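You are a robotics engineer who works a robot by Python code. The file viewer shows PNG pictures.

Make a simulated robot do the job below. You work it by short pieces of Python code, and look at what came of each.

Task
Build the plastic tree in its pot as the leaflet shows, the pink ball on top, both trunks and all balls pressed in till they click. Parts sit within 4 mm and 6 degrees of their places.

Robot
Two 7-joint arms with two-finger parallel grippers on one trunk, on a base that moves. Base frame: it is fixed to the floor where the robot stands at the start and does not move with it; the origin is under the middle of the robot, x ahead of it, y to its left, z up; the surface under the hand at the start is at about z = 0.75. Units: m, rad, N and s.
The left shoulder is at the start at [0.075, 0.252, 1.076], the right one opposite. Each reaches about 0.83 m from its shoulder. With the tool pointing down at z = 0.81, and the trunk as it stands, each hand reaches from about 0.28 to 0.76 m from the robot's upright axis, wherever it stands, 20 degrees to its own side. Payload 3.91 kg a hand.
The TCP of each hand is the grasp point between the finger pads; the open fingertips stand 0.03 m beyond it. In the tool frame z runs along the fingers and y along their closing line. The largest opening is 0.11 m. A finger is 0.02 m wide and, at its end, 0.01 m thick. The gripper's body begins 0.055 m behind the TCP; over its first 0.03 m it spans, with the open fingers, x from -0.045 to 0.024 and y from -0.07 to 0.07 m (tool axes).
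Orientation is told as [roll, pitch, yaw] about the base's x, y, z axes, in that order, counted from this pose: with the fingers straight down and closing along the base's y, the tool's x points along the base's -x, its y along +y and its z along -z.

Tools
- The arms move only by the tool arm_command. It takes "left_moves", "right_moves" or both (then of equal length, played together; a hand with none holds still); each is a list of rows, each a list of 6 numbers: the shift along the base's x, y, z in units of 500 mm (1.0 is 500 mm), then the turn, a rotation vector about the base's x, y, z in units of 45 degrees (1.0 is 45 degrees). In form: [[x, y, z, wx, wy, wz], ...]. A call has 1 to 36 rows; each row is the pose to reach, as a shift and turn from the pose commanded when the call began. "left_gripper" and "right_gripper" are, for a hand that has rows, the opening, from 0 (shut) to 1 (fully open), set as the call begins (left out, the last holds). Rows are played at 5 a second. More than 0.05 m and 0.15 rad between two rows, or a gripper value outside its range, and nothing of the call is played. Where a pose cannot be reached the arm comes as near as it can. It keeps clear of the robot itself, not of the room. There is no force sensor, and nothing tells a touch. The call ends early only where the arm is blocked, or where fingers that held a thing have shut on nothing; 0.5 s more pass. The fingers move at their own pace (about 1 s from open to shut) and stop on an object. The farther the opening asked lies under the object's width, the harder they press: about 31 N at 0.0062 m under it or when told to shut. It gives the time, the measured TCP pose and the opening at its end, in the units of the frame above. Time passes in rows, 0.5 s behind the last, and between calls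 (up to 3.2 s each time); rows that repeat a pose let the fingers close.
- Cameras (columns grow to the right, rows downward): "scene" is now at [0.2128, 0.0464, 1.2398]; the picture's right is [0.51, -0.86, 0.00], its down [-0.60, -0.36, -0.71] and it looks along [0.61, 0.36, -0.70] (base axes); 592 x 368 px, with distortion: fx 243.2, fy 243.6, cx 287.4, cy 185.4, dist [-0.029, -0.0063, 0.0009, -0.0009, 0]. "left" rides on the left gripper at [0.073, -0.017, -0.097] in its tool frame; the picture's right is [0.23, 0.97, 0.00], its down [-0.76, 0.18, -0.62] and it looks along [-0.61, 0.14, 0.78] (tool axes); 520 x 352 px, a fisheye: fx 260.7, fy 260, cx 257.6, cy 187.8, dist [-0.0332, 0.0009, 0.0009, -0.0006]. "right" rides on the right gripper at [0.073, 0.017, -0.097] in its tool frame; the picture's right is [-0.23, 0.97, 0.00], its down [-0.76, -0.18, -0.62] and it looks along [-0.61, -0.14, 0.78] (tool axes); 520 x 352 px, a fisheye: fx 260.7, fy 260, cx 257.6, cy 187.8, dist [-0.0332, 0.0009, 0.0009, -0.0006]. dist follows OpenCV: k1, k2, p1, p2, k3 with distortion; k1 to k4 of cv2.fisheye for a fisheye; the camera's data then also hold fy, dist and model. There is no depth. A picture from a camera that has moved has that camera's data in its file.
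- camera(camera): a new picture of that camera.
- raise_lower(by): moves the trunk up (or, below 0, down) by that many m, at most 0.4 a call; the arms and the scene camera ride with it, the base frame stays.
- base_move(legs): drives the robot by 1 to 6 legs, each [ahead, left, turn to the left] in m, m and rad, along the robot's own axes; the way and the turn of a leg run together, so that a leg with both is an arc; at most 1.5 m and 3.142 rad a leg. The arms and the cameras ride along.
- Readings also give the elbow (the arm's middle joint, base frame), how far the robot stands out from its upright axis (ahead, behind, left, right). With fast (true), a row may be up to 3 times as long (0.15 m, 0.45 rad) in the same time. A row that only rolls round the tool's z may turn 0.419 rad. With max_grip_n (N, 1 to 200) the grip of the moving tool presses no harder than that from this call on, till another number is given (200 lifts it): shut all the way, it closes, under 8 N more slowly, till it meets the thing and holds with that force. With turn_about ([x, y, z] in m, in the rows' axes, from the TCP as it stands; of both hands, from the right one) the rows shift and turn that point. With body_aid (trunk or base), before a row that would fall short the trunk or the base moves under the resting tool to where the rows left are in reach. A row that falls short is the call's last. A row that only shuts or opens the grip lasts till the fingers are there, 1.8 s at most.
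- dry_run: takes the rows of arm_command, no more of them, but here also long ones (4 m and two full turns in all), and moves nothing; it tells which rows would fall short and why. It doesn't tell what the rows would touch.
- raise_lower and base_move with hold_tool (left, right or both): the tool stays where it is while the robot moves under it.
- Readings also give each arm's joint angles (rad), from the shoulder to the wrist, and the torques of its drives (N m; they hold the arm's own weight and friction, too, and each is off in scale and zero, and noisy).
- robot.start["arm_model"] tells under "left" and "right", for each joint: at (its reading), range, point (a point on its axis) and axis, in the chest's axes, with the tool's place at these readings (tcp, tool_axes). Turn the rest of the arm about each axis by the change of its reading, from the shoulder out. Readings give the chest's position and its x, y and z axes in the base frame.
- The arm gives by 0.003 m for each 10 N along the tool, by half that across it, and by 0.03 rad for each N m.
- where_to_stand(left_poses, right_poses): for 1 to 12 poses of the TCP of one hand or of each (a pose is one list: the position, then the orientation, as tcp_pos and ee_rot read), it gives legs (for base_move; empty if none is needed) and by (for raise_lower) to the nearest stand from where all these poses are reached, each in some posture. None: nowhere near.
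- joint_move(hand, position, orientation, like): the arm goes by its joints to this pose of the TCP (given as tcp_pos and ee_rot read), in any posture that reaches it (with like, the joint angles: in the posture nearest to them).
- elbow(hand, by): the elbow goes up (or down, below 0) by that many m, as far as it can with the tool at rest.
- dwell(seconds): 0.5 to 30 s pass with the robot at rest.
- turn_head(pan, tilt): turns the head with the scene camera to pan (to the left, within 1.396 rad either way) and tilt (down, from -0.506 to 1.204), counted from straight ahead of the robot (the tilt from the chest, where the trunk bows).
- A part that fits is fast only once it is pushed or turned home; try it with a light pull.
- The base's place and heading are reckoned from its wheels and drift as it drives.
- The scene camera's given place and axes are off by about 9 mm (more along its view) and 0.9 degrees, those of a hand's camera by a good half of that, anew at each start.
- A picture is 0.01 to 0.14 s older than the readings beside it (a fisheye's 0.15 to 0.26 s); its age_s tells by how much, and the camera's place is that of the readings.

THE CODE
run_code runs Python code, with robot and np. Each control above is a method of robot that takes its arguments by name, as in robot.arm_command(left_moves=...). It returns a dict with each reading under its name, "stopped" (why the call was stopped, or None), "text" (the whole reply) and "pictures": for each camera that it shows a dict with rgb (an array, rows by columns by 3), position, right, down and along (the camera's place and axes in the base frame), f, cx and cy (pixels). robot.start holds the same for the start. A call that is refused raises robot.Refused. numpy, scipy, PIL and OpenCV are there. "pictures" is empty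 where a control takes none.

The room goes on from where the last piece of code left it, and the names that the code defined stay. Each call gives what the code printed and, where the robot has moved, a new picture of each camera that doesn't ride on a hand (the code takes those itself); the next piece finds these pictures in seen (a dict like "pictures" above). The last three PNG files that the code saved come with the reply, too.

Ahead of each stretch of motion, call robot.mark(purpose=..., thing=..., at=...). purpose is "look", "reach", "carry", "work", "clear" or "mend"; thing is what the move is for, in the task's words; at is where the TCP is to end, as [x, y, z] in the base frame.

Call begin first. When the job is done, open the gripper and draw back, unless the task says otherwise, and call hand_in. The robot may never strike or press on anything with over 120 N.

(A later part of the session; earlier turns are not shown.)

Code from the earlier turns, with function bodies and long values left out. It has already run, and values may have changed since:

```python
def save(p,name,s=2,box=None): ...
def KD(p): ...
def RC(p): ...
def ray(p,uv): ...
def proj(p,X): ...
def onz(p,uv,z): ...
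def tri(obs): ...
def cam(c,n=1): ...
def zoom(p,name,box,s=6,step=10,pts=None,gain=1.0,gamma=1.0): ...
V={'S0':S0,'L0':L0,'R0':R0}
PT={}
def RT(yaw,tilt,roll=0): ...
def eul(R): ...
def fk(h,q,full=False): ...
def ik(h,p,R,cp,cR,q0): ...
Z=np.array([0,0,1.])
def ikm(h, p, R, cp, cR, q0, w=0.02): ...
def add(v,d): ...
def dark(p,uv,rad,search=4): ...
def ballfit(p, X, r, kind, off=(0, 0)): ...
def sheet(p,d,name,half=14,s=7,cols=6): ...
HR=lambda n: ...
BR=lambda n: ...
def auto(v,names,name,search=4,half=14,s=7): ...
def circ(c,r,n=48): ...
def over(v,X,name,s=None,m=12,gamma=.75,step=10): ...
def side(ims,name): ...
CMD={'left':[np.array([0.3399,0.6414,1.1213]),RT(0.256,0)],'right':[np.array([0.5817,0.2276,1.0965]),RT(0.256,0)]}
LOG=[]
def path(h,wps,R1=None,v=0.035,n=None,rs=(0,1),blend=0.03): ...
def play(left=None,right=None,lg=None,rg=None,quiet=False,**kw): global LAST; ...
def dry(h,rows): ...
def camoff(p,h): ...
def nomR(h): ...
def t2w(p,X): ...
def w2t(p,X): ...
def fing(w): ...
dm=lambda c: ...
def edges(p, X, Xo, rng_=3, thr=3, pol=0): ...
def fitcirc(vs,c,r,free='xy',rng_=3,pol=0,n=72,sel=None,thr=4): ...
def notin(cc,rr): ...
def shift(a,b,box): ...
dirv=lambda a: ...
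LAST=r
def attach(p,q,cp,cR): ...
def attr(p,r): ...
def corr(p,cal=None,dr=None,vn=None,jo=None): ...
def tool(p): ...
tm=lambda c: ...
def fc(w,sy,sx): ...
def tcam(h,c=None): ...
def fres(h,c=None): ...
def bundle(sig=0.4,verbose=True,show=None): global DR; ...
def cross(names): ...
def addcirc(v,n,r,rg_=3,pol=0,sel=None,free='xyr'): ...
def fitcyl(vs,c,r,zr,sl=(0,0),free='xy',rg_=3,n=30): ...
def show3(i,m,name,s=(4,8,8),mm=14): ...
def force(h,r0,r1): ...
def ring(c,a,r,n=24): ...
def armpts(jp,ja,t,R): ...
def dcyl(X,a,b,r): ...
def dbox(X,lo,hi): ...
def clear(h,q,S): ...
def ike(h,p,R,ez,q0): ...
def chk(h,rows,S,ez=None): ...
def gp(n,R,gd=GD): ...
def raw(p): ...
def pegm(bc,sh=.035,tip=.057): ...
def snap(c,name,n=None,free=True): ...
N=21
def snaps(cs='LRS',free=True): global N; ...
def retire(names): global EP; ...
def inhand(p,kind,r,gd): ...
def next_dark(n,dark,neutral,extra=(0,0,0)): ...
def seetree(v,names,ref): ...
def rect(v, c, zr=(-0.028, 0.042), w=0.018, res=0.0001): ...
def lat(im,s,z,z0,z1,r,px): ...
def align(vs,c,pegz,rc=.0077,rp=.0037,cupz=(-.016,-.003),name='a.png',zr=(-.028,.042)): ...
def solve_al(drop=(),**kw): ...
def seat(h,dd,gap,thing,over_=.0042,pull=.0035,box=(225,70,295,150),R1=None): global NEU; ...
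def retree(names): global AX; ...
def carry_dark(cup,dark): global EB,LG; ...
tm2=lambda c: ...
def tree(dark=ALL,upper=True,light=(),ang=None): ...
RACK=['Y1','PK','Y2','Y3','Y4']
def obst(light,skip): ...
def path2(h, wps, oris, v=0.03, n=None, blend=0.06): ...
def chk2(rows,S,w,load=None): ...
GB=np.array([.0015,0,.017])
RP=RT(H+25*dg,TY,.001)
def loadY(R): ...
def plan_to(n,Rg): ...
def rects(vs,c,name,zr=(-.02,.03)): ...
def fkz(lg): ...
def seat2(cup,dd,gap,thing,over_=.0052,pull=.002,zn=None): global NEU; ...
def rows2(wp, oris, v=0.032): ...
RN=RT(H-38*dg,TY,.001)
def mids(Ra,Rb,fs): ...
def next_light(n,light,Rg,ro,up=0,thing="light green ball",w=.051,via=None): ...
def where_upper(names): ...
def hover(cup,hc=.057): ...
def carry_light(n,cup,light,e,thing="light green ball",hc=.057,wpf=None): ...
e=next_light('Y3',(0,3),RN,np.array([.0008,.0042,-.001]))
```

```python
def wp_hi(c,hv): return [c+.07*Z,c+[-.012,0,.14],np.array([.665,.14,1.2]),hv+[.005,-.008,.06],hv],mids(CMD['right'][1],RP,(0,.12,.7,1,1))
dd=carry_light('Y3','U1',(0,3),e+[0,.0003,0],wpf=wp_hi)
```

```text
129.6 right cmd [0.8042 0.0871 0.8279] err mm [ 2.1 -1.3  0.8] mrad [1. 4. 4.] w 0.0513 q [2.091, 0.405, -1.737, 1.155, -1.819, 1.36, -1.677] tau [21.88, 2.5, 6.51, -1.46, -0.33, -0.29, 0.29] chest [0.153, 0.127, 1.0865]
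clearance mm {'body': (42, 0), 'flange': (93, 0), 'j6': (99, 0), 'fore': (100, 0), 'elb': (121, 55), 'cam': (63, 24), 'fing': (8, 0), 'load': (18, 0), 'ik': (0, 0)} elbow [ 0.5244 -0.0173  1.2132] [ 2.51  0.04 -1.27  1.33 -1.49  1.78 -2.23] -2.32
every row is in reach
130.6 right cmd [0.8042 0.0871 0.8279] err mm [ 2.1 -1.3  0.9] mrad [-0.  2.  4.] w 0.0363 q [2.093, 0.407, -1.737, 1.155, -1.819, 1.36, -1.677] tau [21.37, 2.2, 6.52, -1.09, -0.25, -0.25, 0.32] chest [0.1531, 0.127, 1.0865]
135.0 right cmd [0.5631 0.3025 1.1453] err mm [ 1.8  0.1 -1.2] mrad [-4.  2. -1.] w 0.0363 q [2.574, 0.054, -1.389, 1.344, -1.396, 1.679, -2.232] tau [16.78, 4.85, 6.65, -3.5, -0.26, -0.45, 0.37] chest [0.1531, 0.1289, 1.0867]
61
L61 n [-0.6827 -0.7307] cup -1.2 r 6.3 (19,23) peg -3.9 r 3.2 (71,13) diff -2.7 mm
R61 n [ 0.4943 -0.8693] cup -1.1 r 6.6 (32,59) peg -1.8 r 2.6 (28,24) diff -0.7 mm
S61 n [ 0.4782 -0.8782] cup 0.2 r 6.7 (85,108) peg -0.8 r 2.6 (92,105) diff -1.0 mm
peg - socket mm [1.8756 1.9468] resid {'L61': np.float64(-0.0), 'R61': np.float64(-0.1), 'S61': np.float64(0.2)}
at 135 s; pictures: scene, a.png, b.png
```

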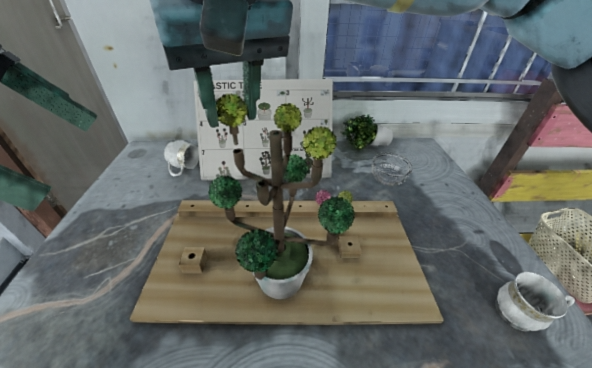

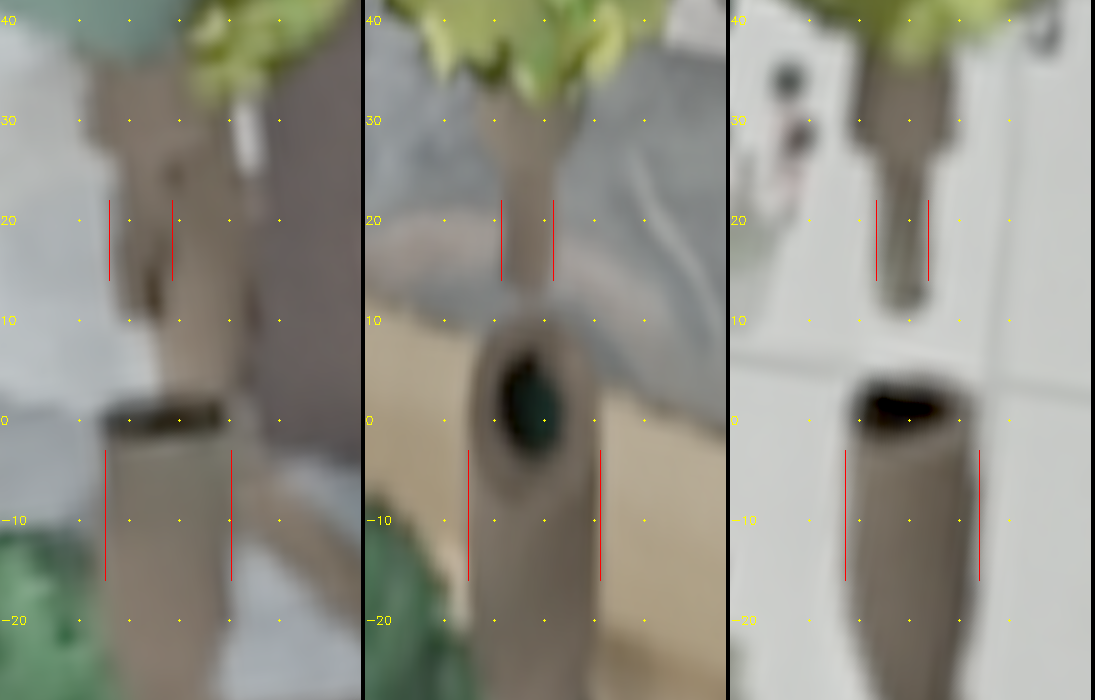

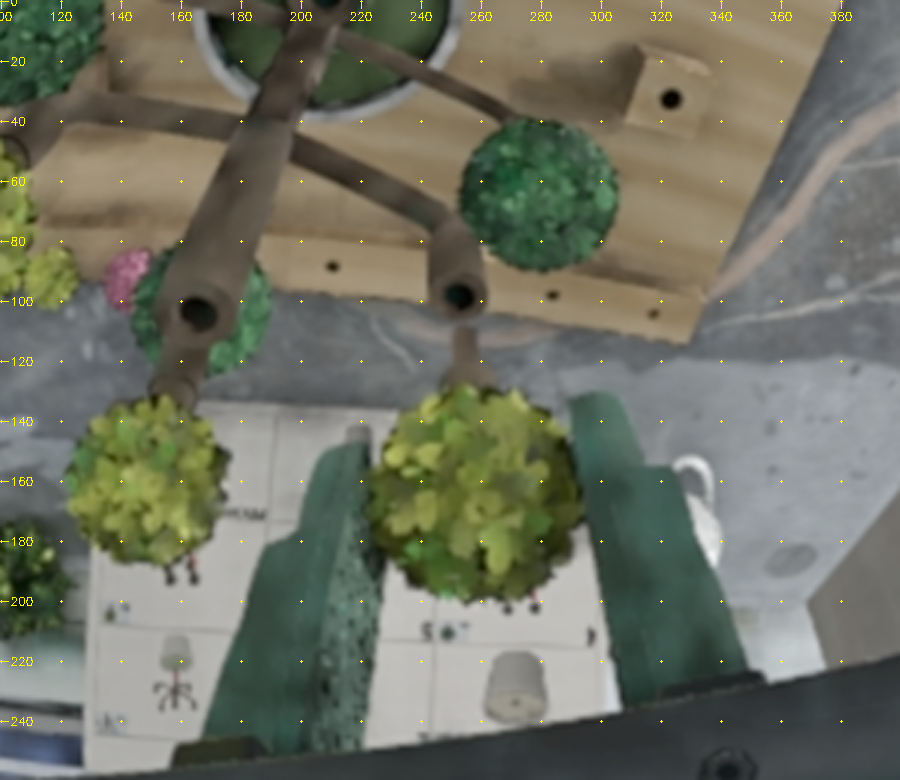

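```python
dd=solve_al(L=-2.4)
seat2('U1',dd,.0272,"light green ball")
```

```text
peg - socket mm [1.6013 1.7925] resid {'L61': np.float64(-0.0), 'R61': np.float64(-0.1), 'S61': np.float64(0.2)}
137.3 right cmd [0.5615 0.3007 1.1129] err mm [0.1 0.6 6.1] mrad [ 3. -5.  1.] w 0.0363 q [2.534, 0.082, -1.408, 1.436, -1.429, 1.639, -2.183] tau [12.29, 3.14, 3.96, -1.5, 0.87, 0.11, 0.42] chest [0.1528, 0.1289, 1.0868]
press [ 3.4  1.7 10.1] neutral by reading 1.118995246167785 by picture 1.1180957302798662
137.8 right cmd [0.5615 0.3007 1.1205] err mm [ 1.4 -0.  -2.3] mrad [-3. -2.  1.] w 0.0363 q [2.536, 0.08, -1.408, 1.428, -1.426, 1.644, -2.189] tau [19.44, 4.64, 7.86, -4.81, -0.16, -0.51, 0.38] chest [0.1532, 0.129, 1.0865]
pull [ 0.9  0.6 -5. ] rose by -0.00011186889990799642 NEU 1.1185454882238255 63
at 138 s; pictures: scene, b.png, a.png
```

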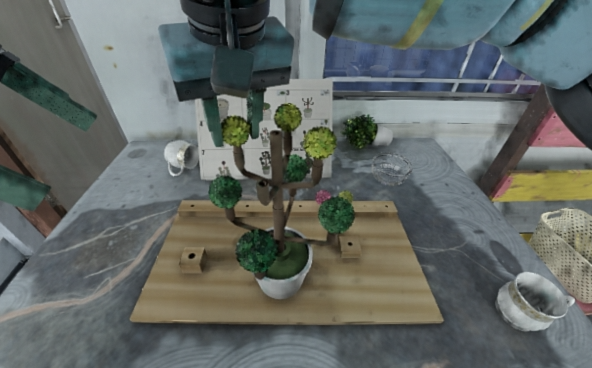

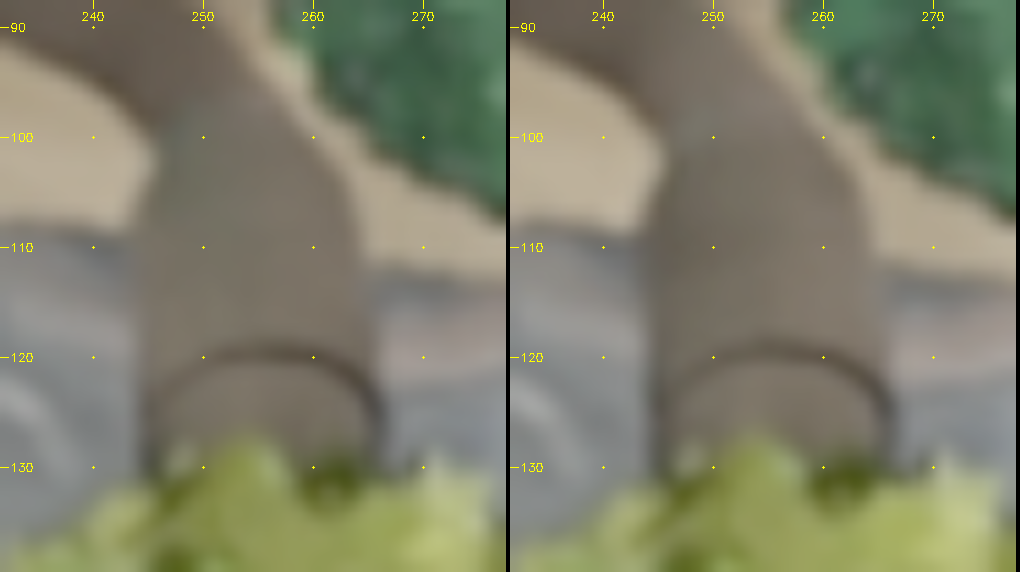

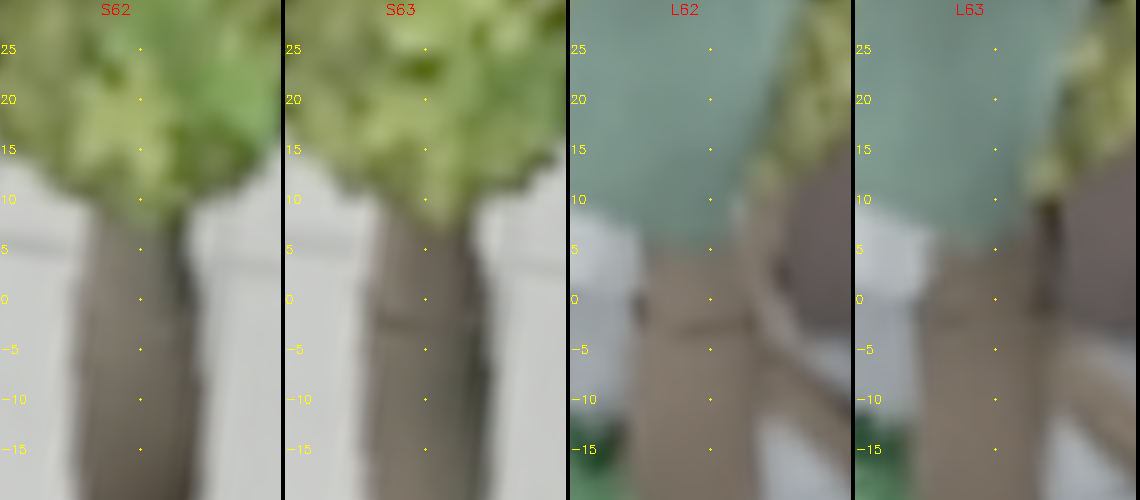

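```python
def next_light(n,light,Rg,ro,wpf,thing="light green ball",w=.051):
    c=CMD['right'][0].copy();c[2]=NEU;sv=CMD['right'][0];CMD['right'][0]=c
    g=PT[n]-Rg@GB+ro;wp,oris=wpf(c,g)
    b=chk2(path2('right',wp,oris,n=60)[9:],obst(light,None),w);CMD['right'][0]=sv
    t_=dry('right',rows2(wp,oris))
    assert min(v for k,v in b.items() if k not in('ik','fing'))>12 and b['fing']>2 and 'every row' in t_
    robot.mark(purpose="clear",thing="light green ball",at=(c+.07*Z).tolist())
    play(right=path('right',[c],n=1),rg=w)
    robot.mark(purpose="reach",thing=thing,at=g.tolist())
    play(right=rows2(wp,oris))
    L,R,S=snaps();print(N)
    add(R['name'],auto(R['name'],[n],None));E_=ballfit.E
    zoom(R,'a.png',(100,20,400,260),3,20,np.vstack([E_,proj(corr(R),t2w(R,fing(w)))]),gamma=.8)
    bundle(verbose=False);e=w2t(R,PT[n]);print('ball in hand',e,tool(R)[0]-CMD['right'][0],eul(tool(R)[1])-eul(Rg))
    return e
def wpf(c,g): return [c+.085*Z,np.array([.68,.11,1.16]),g+[-.005,-.045,.13],g+.05*Z,g],mids(CMD['right'][1],RN,(0,.4,.85,1,1))
e=next_light('Y2',(0,3,1),RN,np.array([.0005,.0034,-.0005]),wpf)
where_upper(['U2','Uc'])
```

```text
clearance mm {'body': (39, 50), 'flange': (60, 49), 'j6': (51, 50), 'fore': (64, 49), 'elb': (118, 49), 'cam': (26, 39), 'fing': (4, 45), 'ik': (0, 0)} elbow [ 0.5663 -0.0867  1.0504] [ 2.05  0.27 -1.66  1.08 -1.88  1.42 -1.62] -2.31
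every row is in reach
138.6 right cmd [0.5615 0.3007 1.1185] err mm [ 1.4 -1.4 -0.8] mrad [-3. -2.  1.] w 0.0512 q [2.534, 0.082, -1.407, 1.433, -1.426, 1.644, -2.187] tau [16.24, 4.55, 6.74, -3.69, -0.25, -0.54, 0.3] chest [0.1531, 0.1289, 1.0867]
143.2 right cmd [0.7904 0.144  0.8281] err mm [ 1.2 -0.6  1.1] mrad [1. 2. 0.] w 0.0512 q [2.075, 0.267, -1.717, 1.07, -1.831, 1.386, -1.627] tau [21.41, 2.15, 6.31, -1.35, -0.33, -0.37, 0.25] chest [0.153, 0.1288, 1.0869]
64
Y2 [255.  161.2] [-2.7 -2.6] r 0.0189 70
ball in hand [ 0.0025 -0.0009  0.0177] [ 0.0003 -0.0029  0.0015] [-0.0025  0.0039 -0.0021]
U2 [261.3 183.6] [ 0.4 -0.3] r [0.0025 0.0033]
Uc [275.4 132.6] [ 0.6 -0.5] r [0.002  0.0041]
U2 [ 0.5694 -0.2953  0.    ]
Uc [ 1.4018 -0.2822  0.    ]
at 143 s; pictures: scene, a.png, b.png
```

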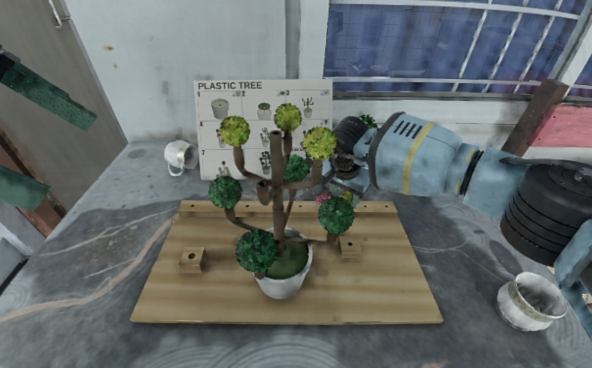

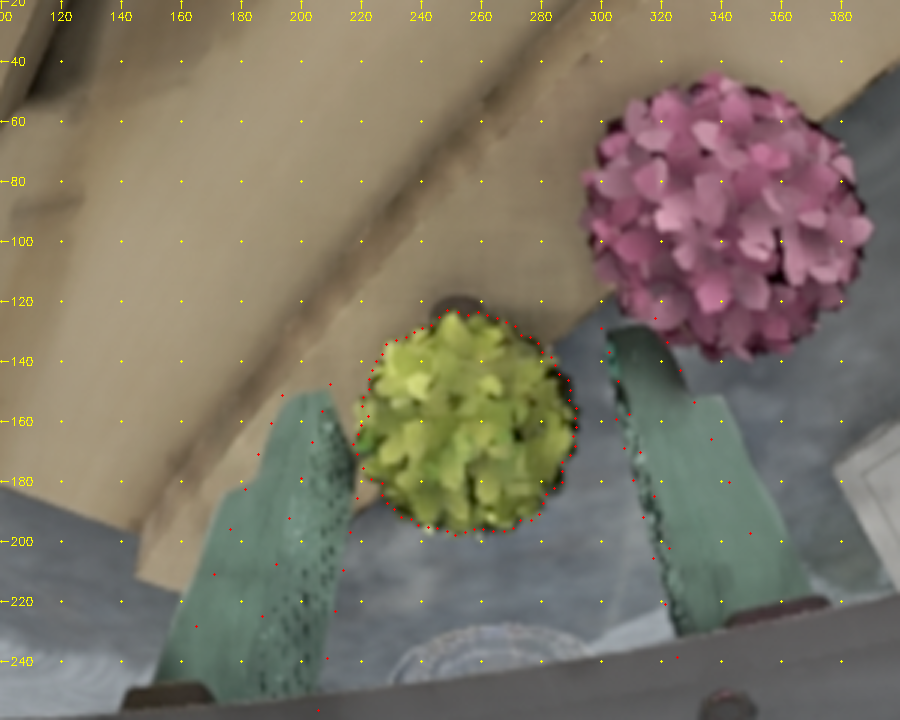

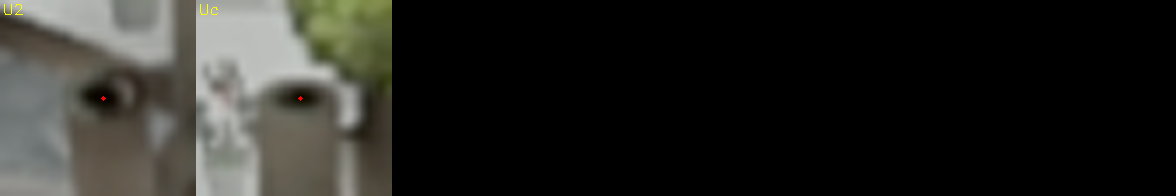

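```python
def wp_y2(c,hv): return [c+.06*Z,c+[-.008,-.045,.14],np.array([.645,.115,1.195]),hv+[.005,-.008,.055],hv],mids(CMD['right'][1],RP,(0,.18,.72,1,1))
dd=carry_light('Y2','U2',(0,3,1),e,wpf=wp_y2)
```

```text
clearance mm {'body': (40, 0), 'flange': (60, 0), 'j6': (51, 0), 'fore': (65, 0), 'elb': (120, 0), 'cam': (23, 10), 'fing': (8, 0), 'load': (12, 44), 'ik': (0, 0)} elbow [ 0.5207 -0.0768  1.245 ] [ 2.63  0.21 -1.34  1.66 -1.29  1.69 -2.04] -2.16
every row is in reach
144.2 right cmd [0.7904 0.144  0.8281] err mm [ 1.2 -0.5  1. ] mrad [1. 2. 0.] w 0.036 q [2.075, 0.267, -1.717, 1.07, -1.831, 1.386, -1.627] tau [21.81, 1.77, 6.09, -1.05, -0.29, -0.36, 0.39] chest [0.153, 0.1289, 1.0869]
148.6 right cmd [0.5081 0.25   1.1453] err mm [ 0.2  0.  -0.8] mrad [ 1. -2.  2.] w 0.036 q [2.608, 0.209, -1.346, 1.686, -1.316, 1.682, -2.032] tau [15.09, 3.3, 6.9, -3.77, -0.25, -0.55, 0.44] chest [0.1531, 0.1288, 1.0865]
65
L65 n [-0.8453 -0.5344] cup -1.4 r 6.9 (38,17) peg -5.0 r 2.2 (65,34) diff -3.6 mm
R65 n [ 0.4956 -0.8686] cup -0.1 r 6.8 (32,16) peg 0.0 r 2.4 (17,65) diff 0.1 mm
S65 n [ 0.393  -0.9195] cup 0.9 r 6.6 (42,14) peg 0.8 r 2.9 (119,48) diff -0.1 mm
peg - socket mm [3.2034 1.6344] resid {'L65': np.float64(0.0), 'R65': np.float64(0.1), 'S65': np.float64(-0.1)}
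at 149 s; pictures: scene, a.png, b.png
```

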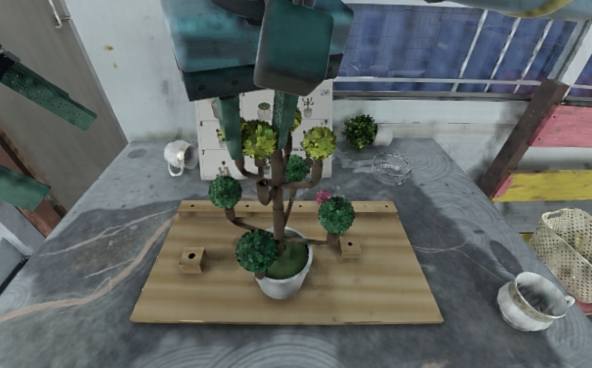

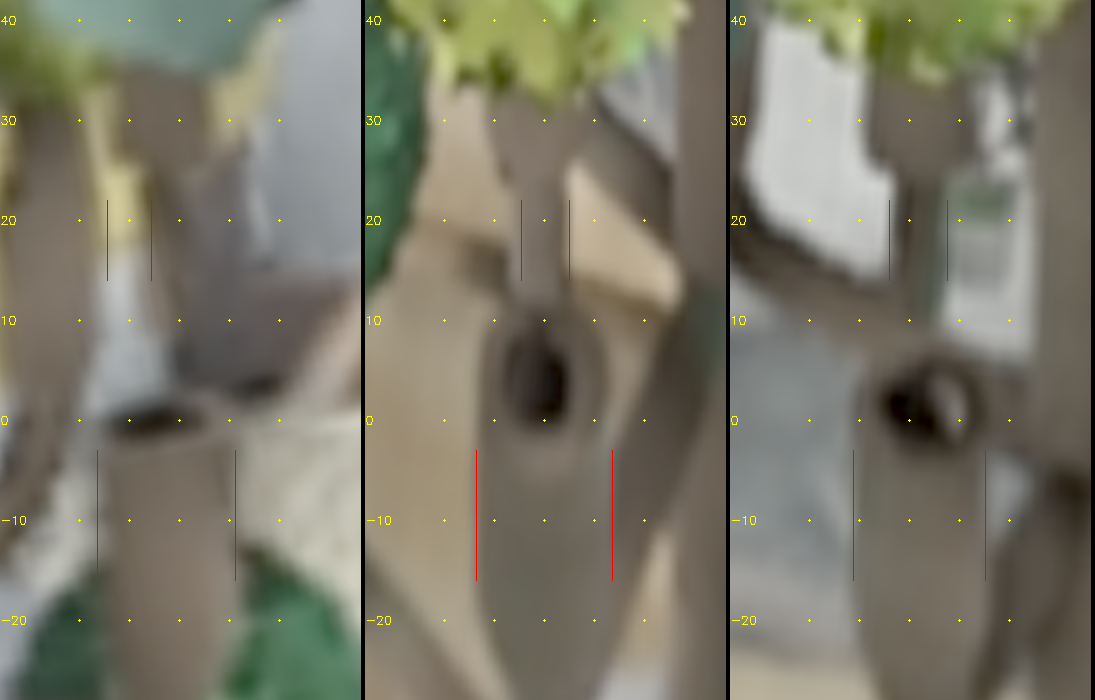

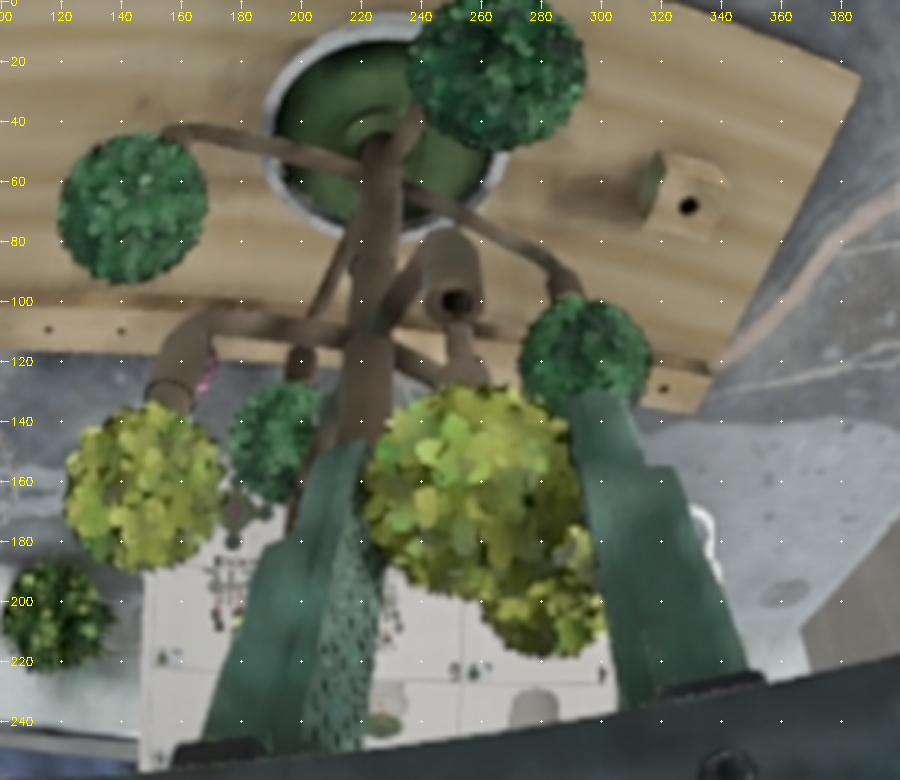

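```python
dd=solve_al(L=.2,R=-.2)
seat2('U2',dd,.0272,"light green ball")
```

```text
peg - socket mm [-0.2739  0.0465] resid {'L65': np.float64(0.0), 'R65': np.float64(0.0), 'S65': np.float64(-0.1)}
150.7 right cmd [0.5084 0.2499 1.1129] err mm [0.  0.2 4.4] mrad [ 3. -1.  4.] w 0.036 q [2.564, 0.223, -1.368, 1.747, -1.354, 1.646, -2.0] tau [11.93, 3.38, 3.98, -3.56, -0.23, -0.02, 0.21] chest [0.153, 0.1283, 1.0869]
press [-2.6  1.1  7.7] neutral by reading 1.1182081051646702 by picture 1.1180957302798662
151.5 right cmd [0.5084 0.2499 1.1202] err mm [ 0.2 -0.4  1.3] mrad [ 2. -1.  4.] w 0.036 q [2.569, 0.222, -1.363, 1.74, -1.349, 1.653, -2.004] tau [15.51, 3.43, 6.84, -4.37, -0.45, -0.3, 0.37] chest [0.1522, 0.1289, 1.0876]
pull [-1.2  1.  -0.9] rose by 0.004203954669300902 NEU 1.118151917722268 67
at 151 s; pictures: scene, b.png, a.png
```

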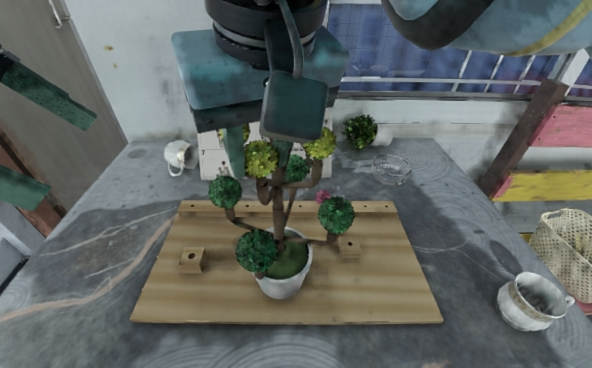

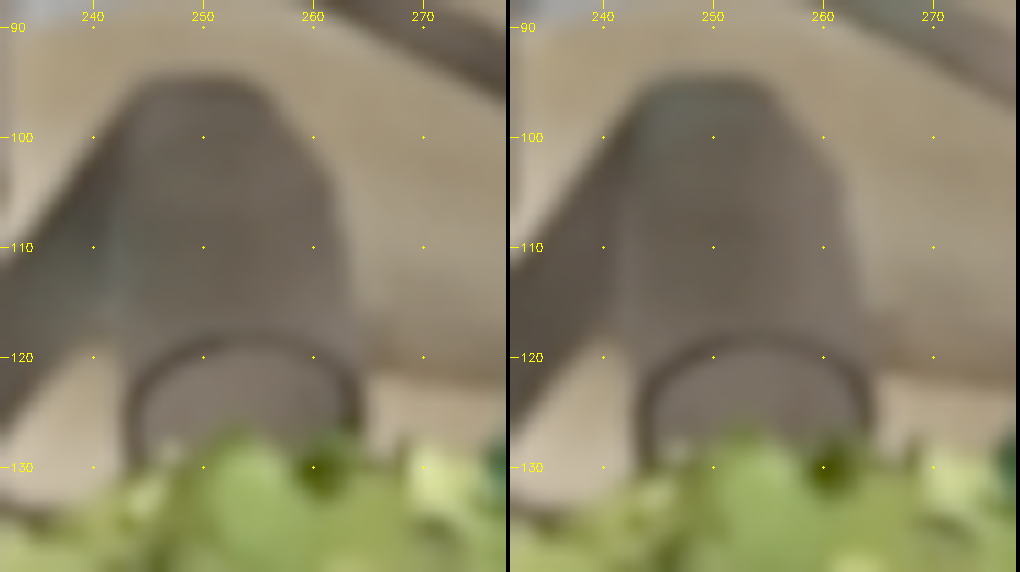

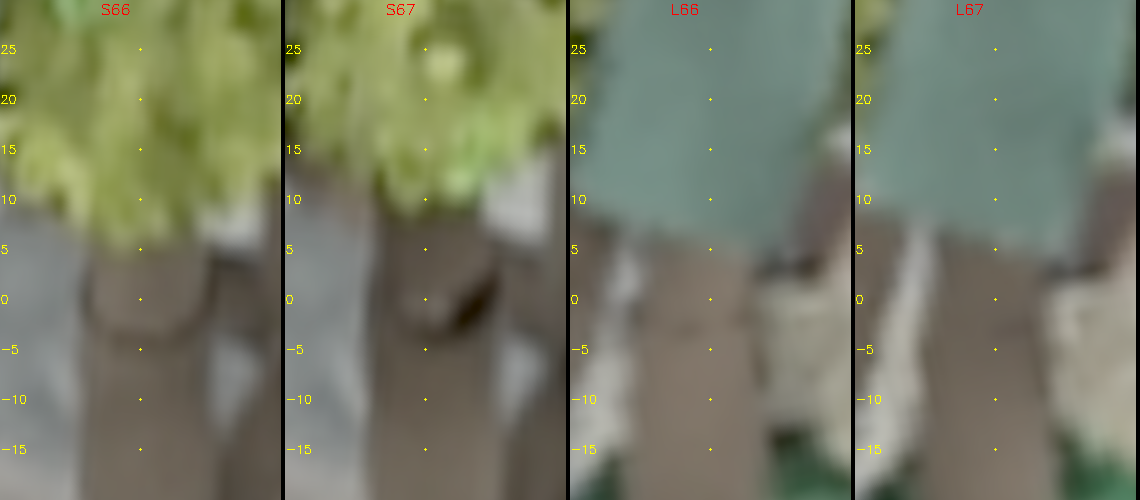

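```python
rb=LOG[-3][3];r=play(right=path('right',[CMD['right'][0]+.0014*Z],n=1));print(force('right',rb,r),[round(fkz(l),4) for l in LOG[-4:]])
L,R,S=snaps('LRS',False)
side([zoom(V[v],None,(232,88,278,140),10,10,gamma=.6) for v in('R66','R67',R['name'])],'b.png');rects(['S66','S67',S['name'],'L67',L['name']],PT['U2'],'a.png')
```

```text
151.9 right cmd [0.5084 0.2499 1.1216] err mm [ 0.2 -0.   1.6] mrad [ 1. -2.  2.] w 0.036 q [2.573, 0.22, -1.363, 1.737, -1.347, 1.656, -2.004] tau [15.86, 3.41, 7.4, -4.75, -0.51, -0.3, 0.22] chest [0.1523, 0.129, 1.0875]
[-1.2  1.1 -2.4] [np.float64(1.1439), np.float64(1.1178), np.float64(1.122), np.float64(1.1233)]
at 152 s; pictures: scene, b.png, a.png
```

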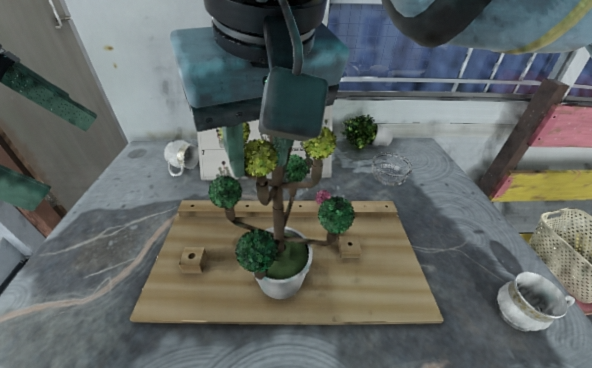

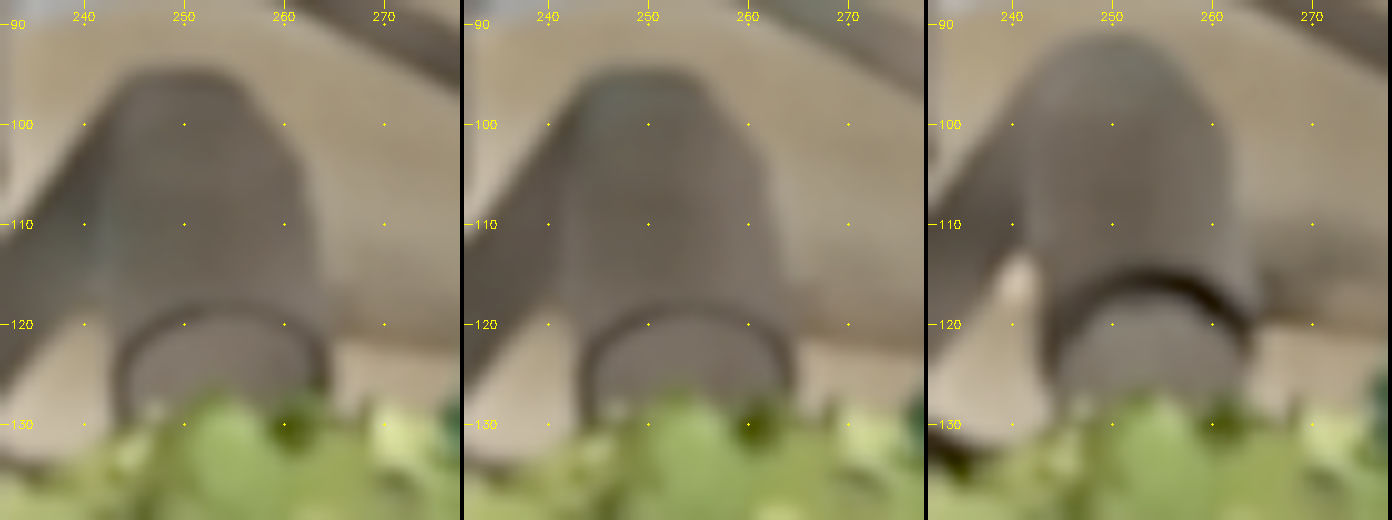

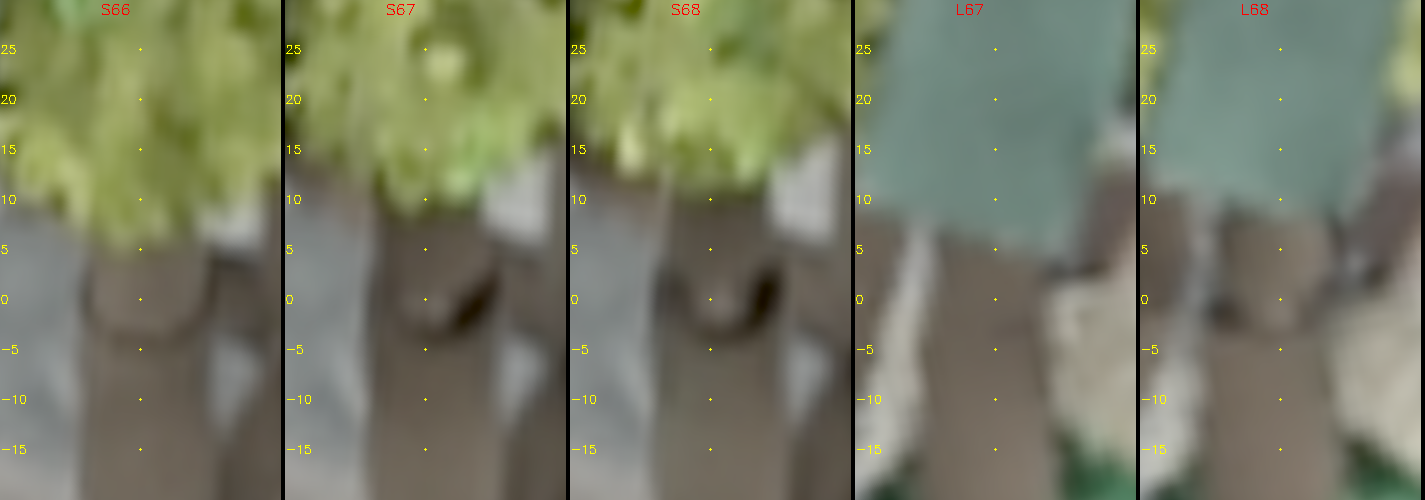

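```python
robot.mark(purpose="mend",thing="light green ball",at=[0.5084,0.2499,1.1172])
play(right=path('right',[np.r_[CMD['right'][0][:2],1.1172+.023]],n=3))
L,R,S=snaps();print(N,[p['age_s'] for p in(L,R,S)])
dd=align([p['name'] for p in(L,R,S)],PT['U2'],(.010,.018),rc=.0064,rp=.0027)
```

```text
152.8 right cmd [0.5084 0.2499 1.1402] err mm [ 0.  -0.1  0.8] mrad [ 0. -3.  7.] w 0.036 q [2.597, 0.208, -1.342, 1.693, -1.326, 1.684, -2.026] tau [15.51, 3.81, 6.41, -4.16, -0.29, -0.33, 0.32] chest [0.1523, 0.129, 1.0876]
69 [0.181, 0.177, 0.032]
L69 n [-0.8453 -0.5342] cup -1.8 r 6.9 (47,32) peg -1.8 r 3.2 (79,14) diff 0.0 mm
R69 n [ 0.4935 -0.8697] cup -0.7 r 6.7 (19,13) peg -0.5 r 2.4 (12,39) diff 0.2 mm
S69 n [ 0.3929 -0.9196] cup 0.1 r 6.5 (48,15) peg -0.2 r 2.9 (28,93) diff -0.3 mm
peg - socket mm [ 0.0622 -0.0162] resid {'L69': np.float64(-0.0), 'R69': np.float64(-0.2), 'S69': np.float64(0.3)}
at 153 s; pictures: scene, a.png
```

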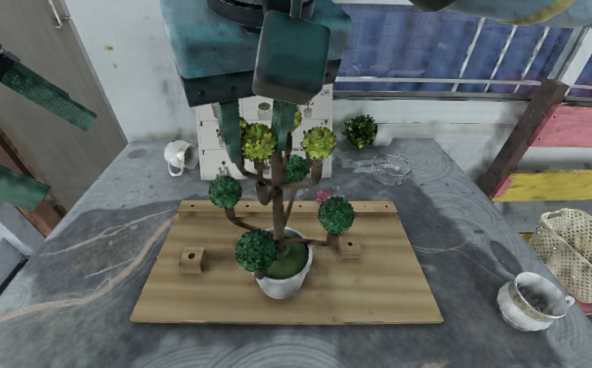

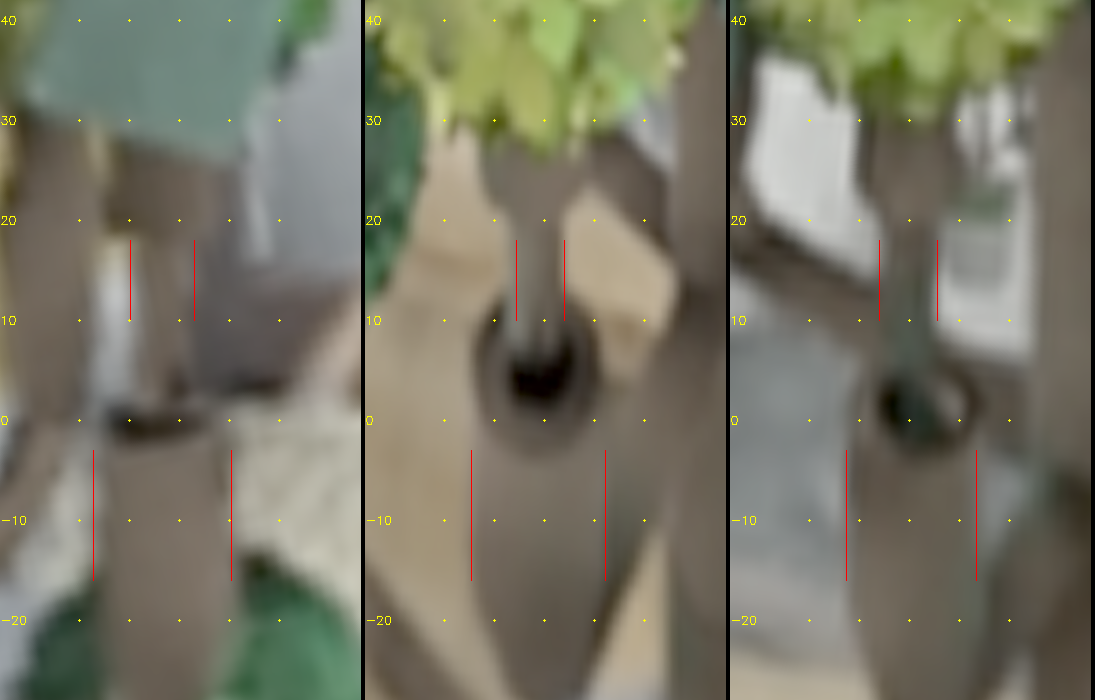

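```python
def seat3(cup,dd,zn,thing,over_=.0065,pull=.003):
    global NEU
    h='right';r0=LAST;c0=CMD[h][0]-dd;gap=c0[2]-zn
    robot.mark(purpose="work",thing=thing,at=(c0-gap*Z).tolist())
    zs=np.r_[.001,.003,np.linspace(.003,gap+over_,8)[1:]]
    rows=np.array([np.r_[(c0-z*Z-CMD[h][0])/.5,0,0,0] for z in zs])
    r1=play(right=rows);F1=force(h,r0,r1);L1,R1,S1=snaps('LRS',False);z1=(r1['right_tcp_pos'][2]+fkz(LOG[-1]))/2;print('press',F1,z1,zn)
    box=(232,88,278,140);ims=[zoom(R1,None,box,11,10,gamma=.6)];side(ims,'b.png');rects([S1['name'],L1['name']],PT[cup],'a.png')
    if not(abs(z1-zn)<.003 and F1[2]>8.5): print('not as expected');return
    NEU=(zn+z1)/2;rows=path(h,[np.r_[c0[:2],NEU+pull]],n=2)
    r2=play(right=np.vstack([rows,rows[-1:],rows[-1:]]));L2,R2,S2=snaps('LRS',False)
    print('pull',force(h,r0,r2),'rose by',(r2['right_tcp_pos'][2]+fkz(LOG[-1]))/2-z1,'NEU',NEU,N)
    side(ims+[zoom(R2,None,box,11,10,gamma=.6)],'b.png');rects([S1['name'],S2['name'],L1['name'],L2['name']],PT[cup],'a.png')
seat3('U2',np.zeros(3),1.1176,"light green ball")
```

```text
154.8 right cmd [0.5084 0.2499 1.1111] err mm [-0.2 -0.5  7.4] mrad [ 3. -3.  4.] w 0.036 q [2.574, 0.225, -1.375, 1.751, -1.349, 1.637, -1.998] tau [10.09, 2.64, 2.89, -2.8, 0.2, -0.03, 0.3] chest [0.1519, 0.1272, 1.0868]
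press [-0.8 -0.2 12.1] 1.1183930024316915 1.1176
155.8 right cmd [0.5084 0.2499 1.121 ] err mm [-0.3 -0.4  0.5] mrad [1. 0. 4.] w 0.036 q [2.58, 0.222, -1.37, 1.74, -1.342, 1.648, -2.005] tau [16.39, 4.02, 6.75, -4.97, -0.29, -0.13, 0.23] chest [0.1529, 0.1281, 1.0857]
pull [-0.2  1.2 -2.1] rose by 0.0029583077035857386 NEU 1.1179965012158457 71
at 156 s; pictures: scene, b.png, a.png
```

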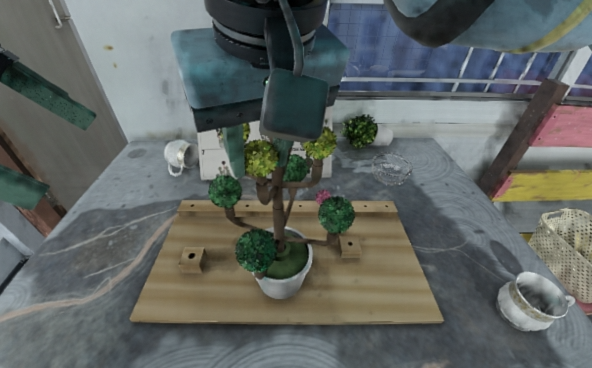

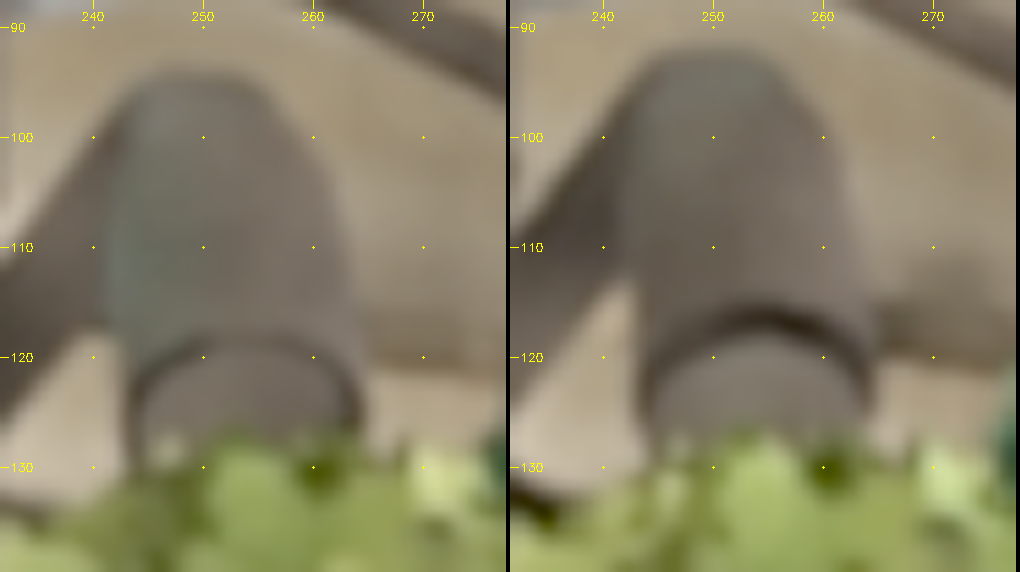

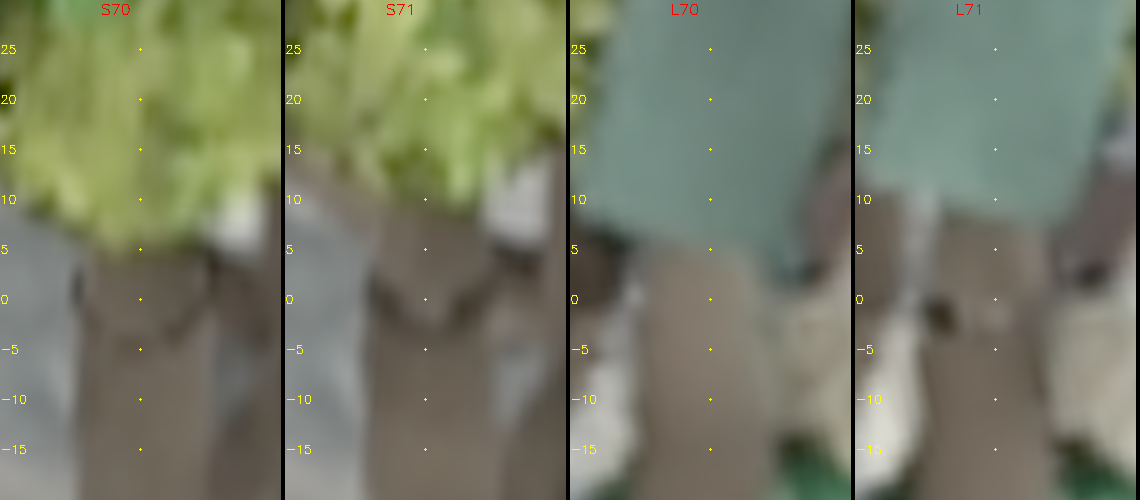

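```python
robot.mark(purpose="mend",thing="light green ball",at=[0.5084,0.2499,1.118])
play(right=path('right',[np.r_[CMD['right'][0][:2],1.118+.023]],n=3))
L,R,S=snaps();print(N)
dd=align([p['name'] for p in(L,R,S)],PT['U2'],(.010,.018),rc=.0064,rp=.0027)
```

```text
156.6 right cmd [0.5084 0.2499 1.141 ] err mm [-0.6 -0.   0.9] mrad [-1. -1.  3.] w 0.036 q [2.608, 0.209, -1.347, 1.693, -1.316, 1.681, -2.028] tau [15.65, 4.1, 6.88, -4.76, -0.25, -0.32, 0.24] chest [0.1529, 0.128, 1.0858]
72
L72 n [-0.8453 -0.5343] cup -1.5 r 6.9 (47,31) peg -1.2 r 3.2 (77,26) diff 0.3 mm
R72 n [ 0.5006 -0.8657] cup -0.3 r 6.7 (23,18) peg -0.1 r 3.0 (16,37) diff 0.2 mm
S72 n [ 0.3928 -0.9196] cup 0.2 r 6.6 (55,19) peg 0.8 r 3.0 (32,73) diff 0.6 mm
peg - socket mm [-0.1213 -0.4344] resid {'L72': np.float64(0.0), 'R72': np.float64(0.1), 'S72': np.float64(-0.2)}
at 157 s; pictures: scene, a.png
```

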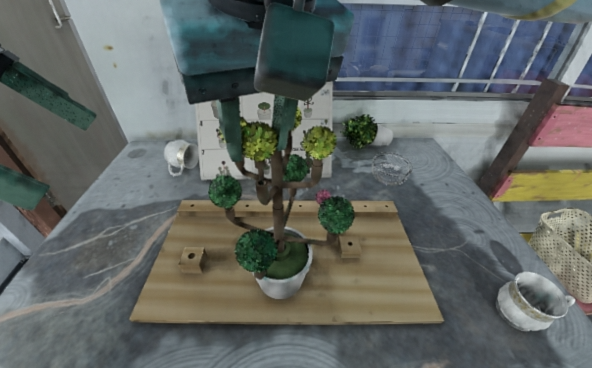

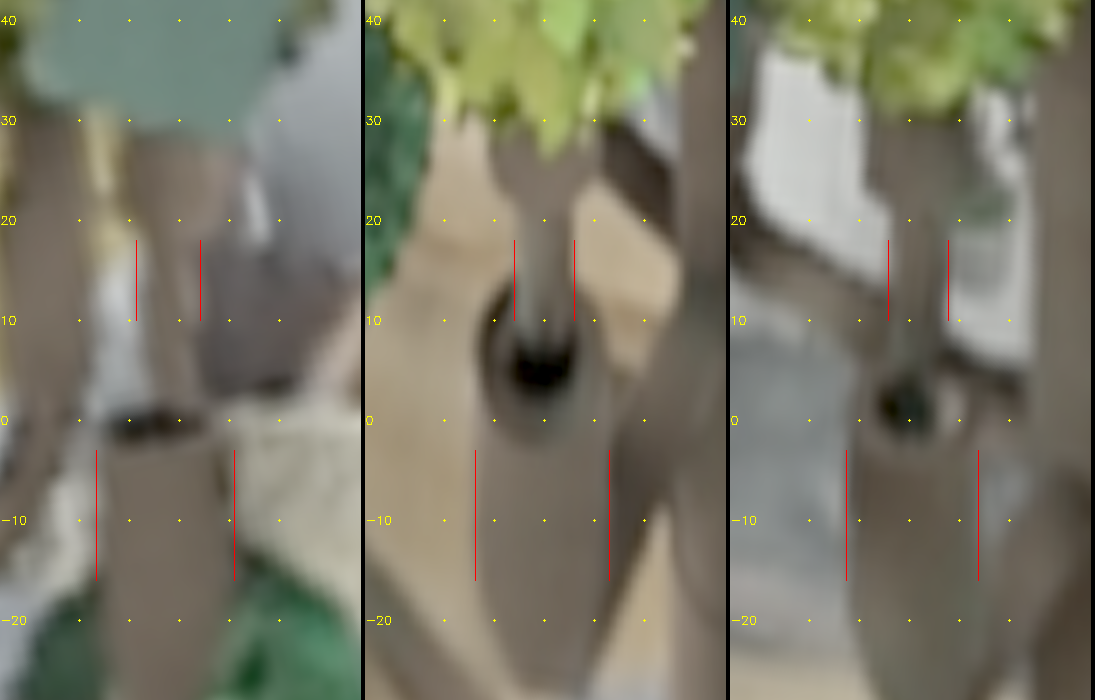

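```python
import inspect
print(CMD['right'][0], dd, NEU, N)
for lg in LOG[-16:]:
    print(lg[0], lg[3]['time'], np.round(lg[1],4), round(fkz(lg)-lg[1][2],5), lg[3]['right_joint torques'])
```

```text
[0.5084 0.2499 1.141 ] [-0.0001 -0.0004  0.    ] 1.1179965012158457 72
right 129.6 [0.8042 0.0871 0.8279] 0.00096 [21.88, 2.5, 6.51, -1.46, -0.33, -0.29, 0.29]
right 130.6 [0.8042 0.0871 0.8279] 0.00216 [21.37, 2.2, 6.52, -1.09, -0.25, -0.25, 0.32]
right 135.0 [0.5631 0.3025 1.1453] -0.00149 [16.78, 4.85, 6.65, -3.5, -0.26, -0.45, 0.37]
right 137.3 [0.5615 0.3007 1.1129] 0.00455 [12.29, 3.14, 3.96, -1.5, 0.87, 0.11, 0.42]
right 137.8 [0.5615 0.3007 1.1205] -0.00252 [19.44, 4.64, 7.86, -4.81, -0.16, -0.51, 0.38]
right 138.6 [0.5615 0.3007 1.1185] -0.001 [16.24, 4.55, 6.74, -3.69, -0.25, -0.54, 0.3]
right 143.2 [0.7904 0.144  0.8281] 0.001 [21.41, 2.15, 6.31, -1.35, -0.33, -0.37, 0.25]
right 144.2 [0.7904 0.144  0.8281] 0.00099 [21.81, 1.77, 6.09, -1.05, -0.29, -0.36, 0.39]
right 148.6 [0.5081 0.25   1.1453] -0.00136 [15.09, 3.3, 6.9, -3.77, -0.25, -0.55, 0.44]
right 150.7 [0.5084 0.2499 1.1129] 0.00494 [11.93, 3.38, 3.98, -3.56, -0.23, -0.02, 0.21]
right 151.5 [0.5084 0.2499 1.1202] 0.0019 [15.51, 3.43, 6.84, -4.37, -0.45, -0.3, 0.37]
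right 151.9 [0.5084 0.2499 1.1216] 0.0018 [15.86, 3.41, 7.4, -4.75, -0.51, -0.3, 0.22]
right 152.8 [0.5084 0.2499 1.1402] 0.0015 [15.51, 3.81, 6.41, -4.16, -0.29, -0.33, 0.32]
right 154.8 [0.5084 0.2499 1.1111] 0.00719 [10.09, 2.64, 2.89, -2.8, 0.2, -0.03, 0.3]
right 155.8 [0.5084 0.2499 1.121 ] 0.00021 [16.39, 4.02, 6.75, -4.97, -0.29, -0.13, 0.23]
right 156.6 [0.5084 0.2499 1.141 ] 0.0006 [15.65, 4.1, 6.88, -4.76, -0.25, -0.32, 0.24]
at 157 s; pictures: none, as the robot has not moved
```

```python
seat3('U2',dd,1.118,"light green ball",over_=.006,pull=.0014)
print(fkz(LOG[-1])-CMD['right'][0][2])
```

```text
158.7 right cmd [0.5085 0.2504 1.112 ] err mm [-1.1 -0.1  6.9] mrad [ 5. -6.  4.] w 0.036 q [2.567, 0.222, -1.368, 1.749, -1.354, 1.646, -1.997] tau [11.61, 2.33, 3.44, -2.53, 0.26, -0.22, 0.33] chest [0.1524, 0.1276, 1.0859]
press [ 0.4 -0.9 11.6] 1.1180046006269633 1.118
159.5 right cmd [0.5085 0.2504 1.1194] err mm [-0.2 -1.2 -0.3] mrad [3. 4. 4.] w 0.036 q [2.567, 0.222, -1.367, 1.742, -1.349, 1.649, -2.002] tau [16.66, 4.43, 8.34, -5.12, -0.74, -0.38, 0.29] chest [0.1531, 0.1281, 1.0857]
pull [-1.1 -0.3 -3.7] rose by 0.0003044645349787878 NEU 1.1180023003134818 74
-0.0018841699895975061
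at 160 s; pictures: scene, b.png, a.png
```

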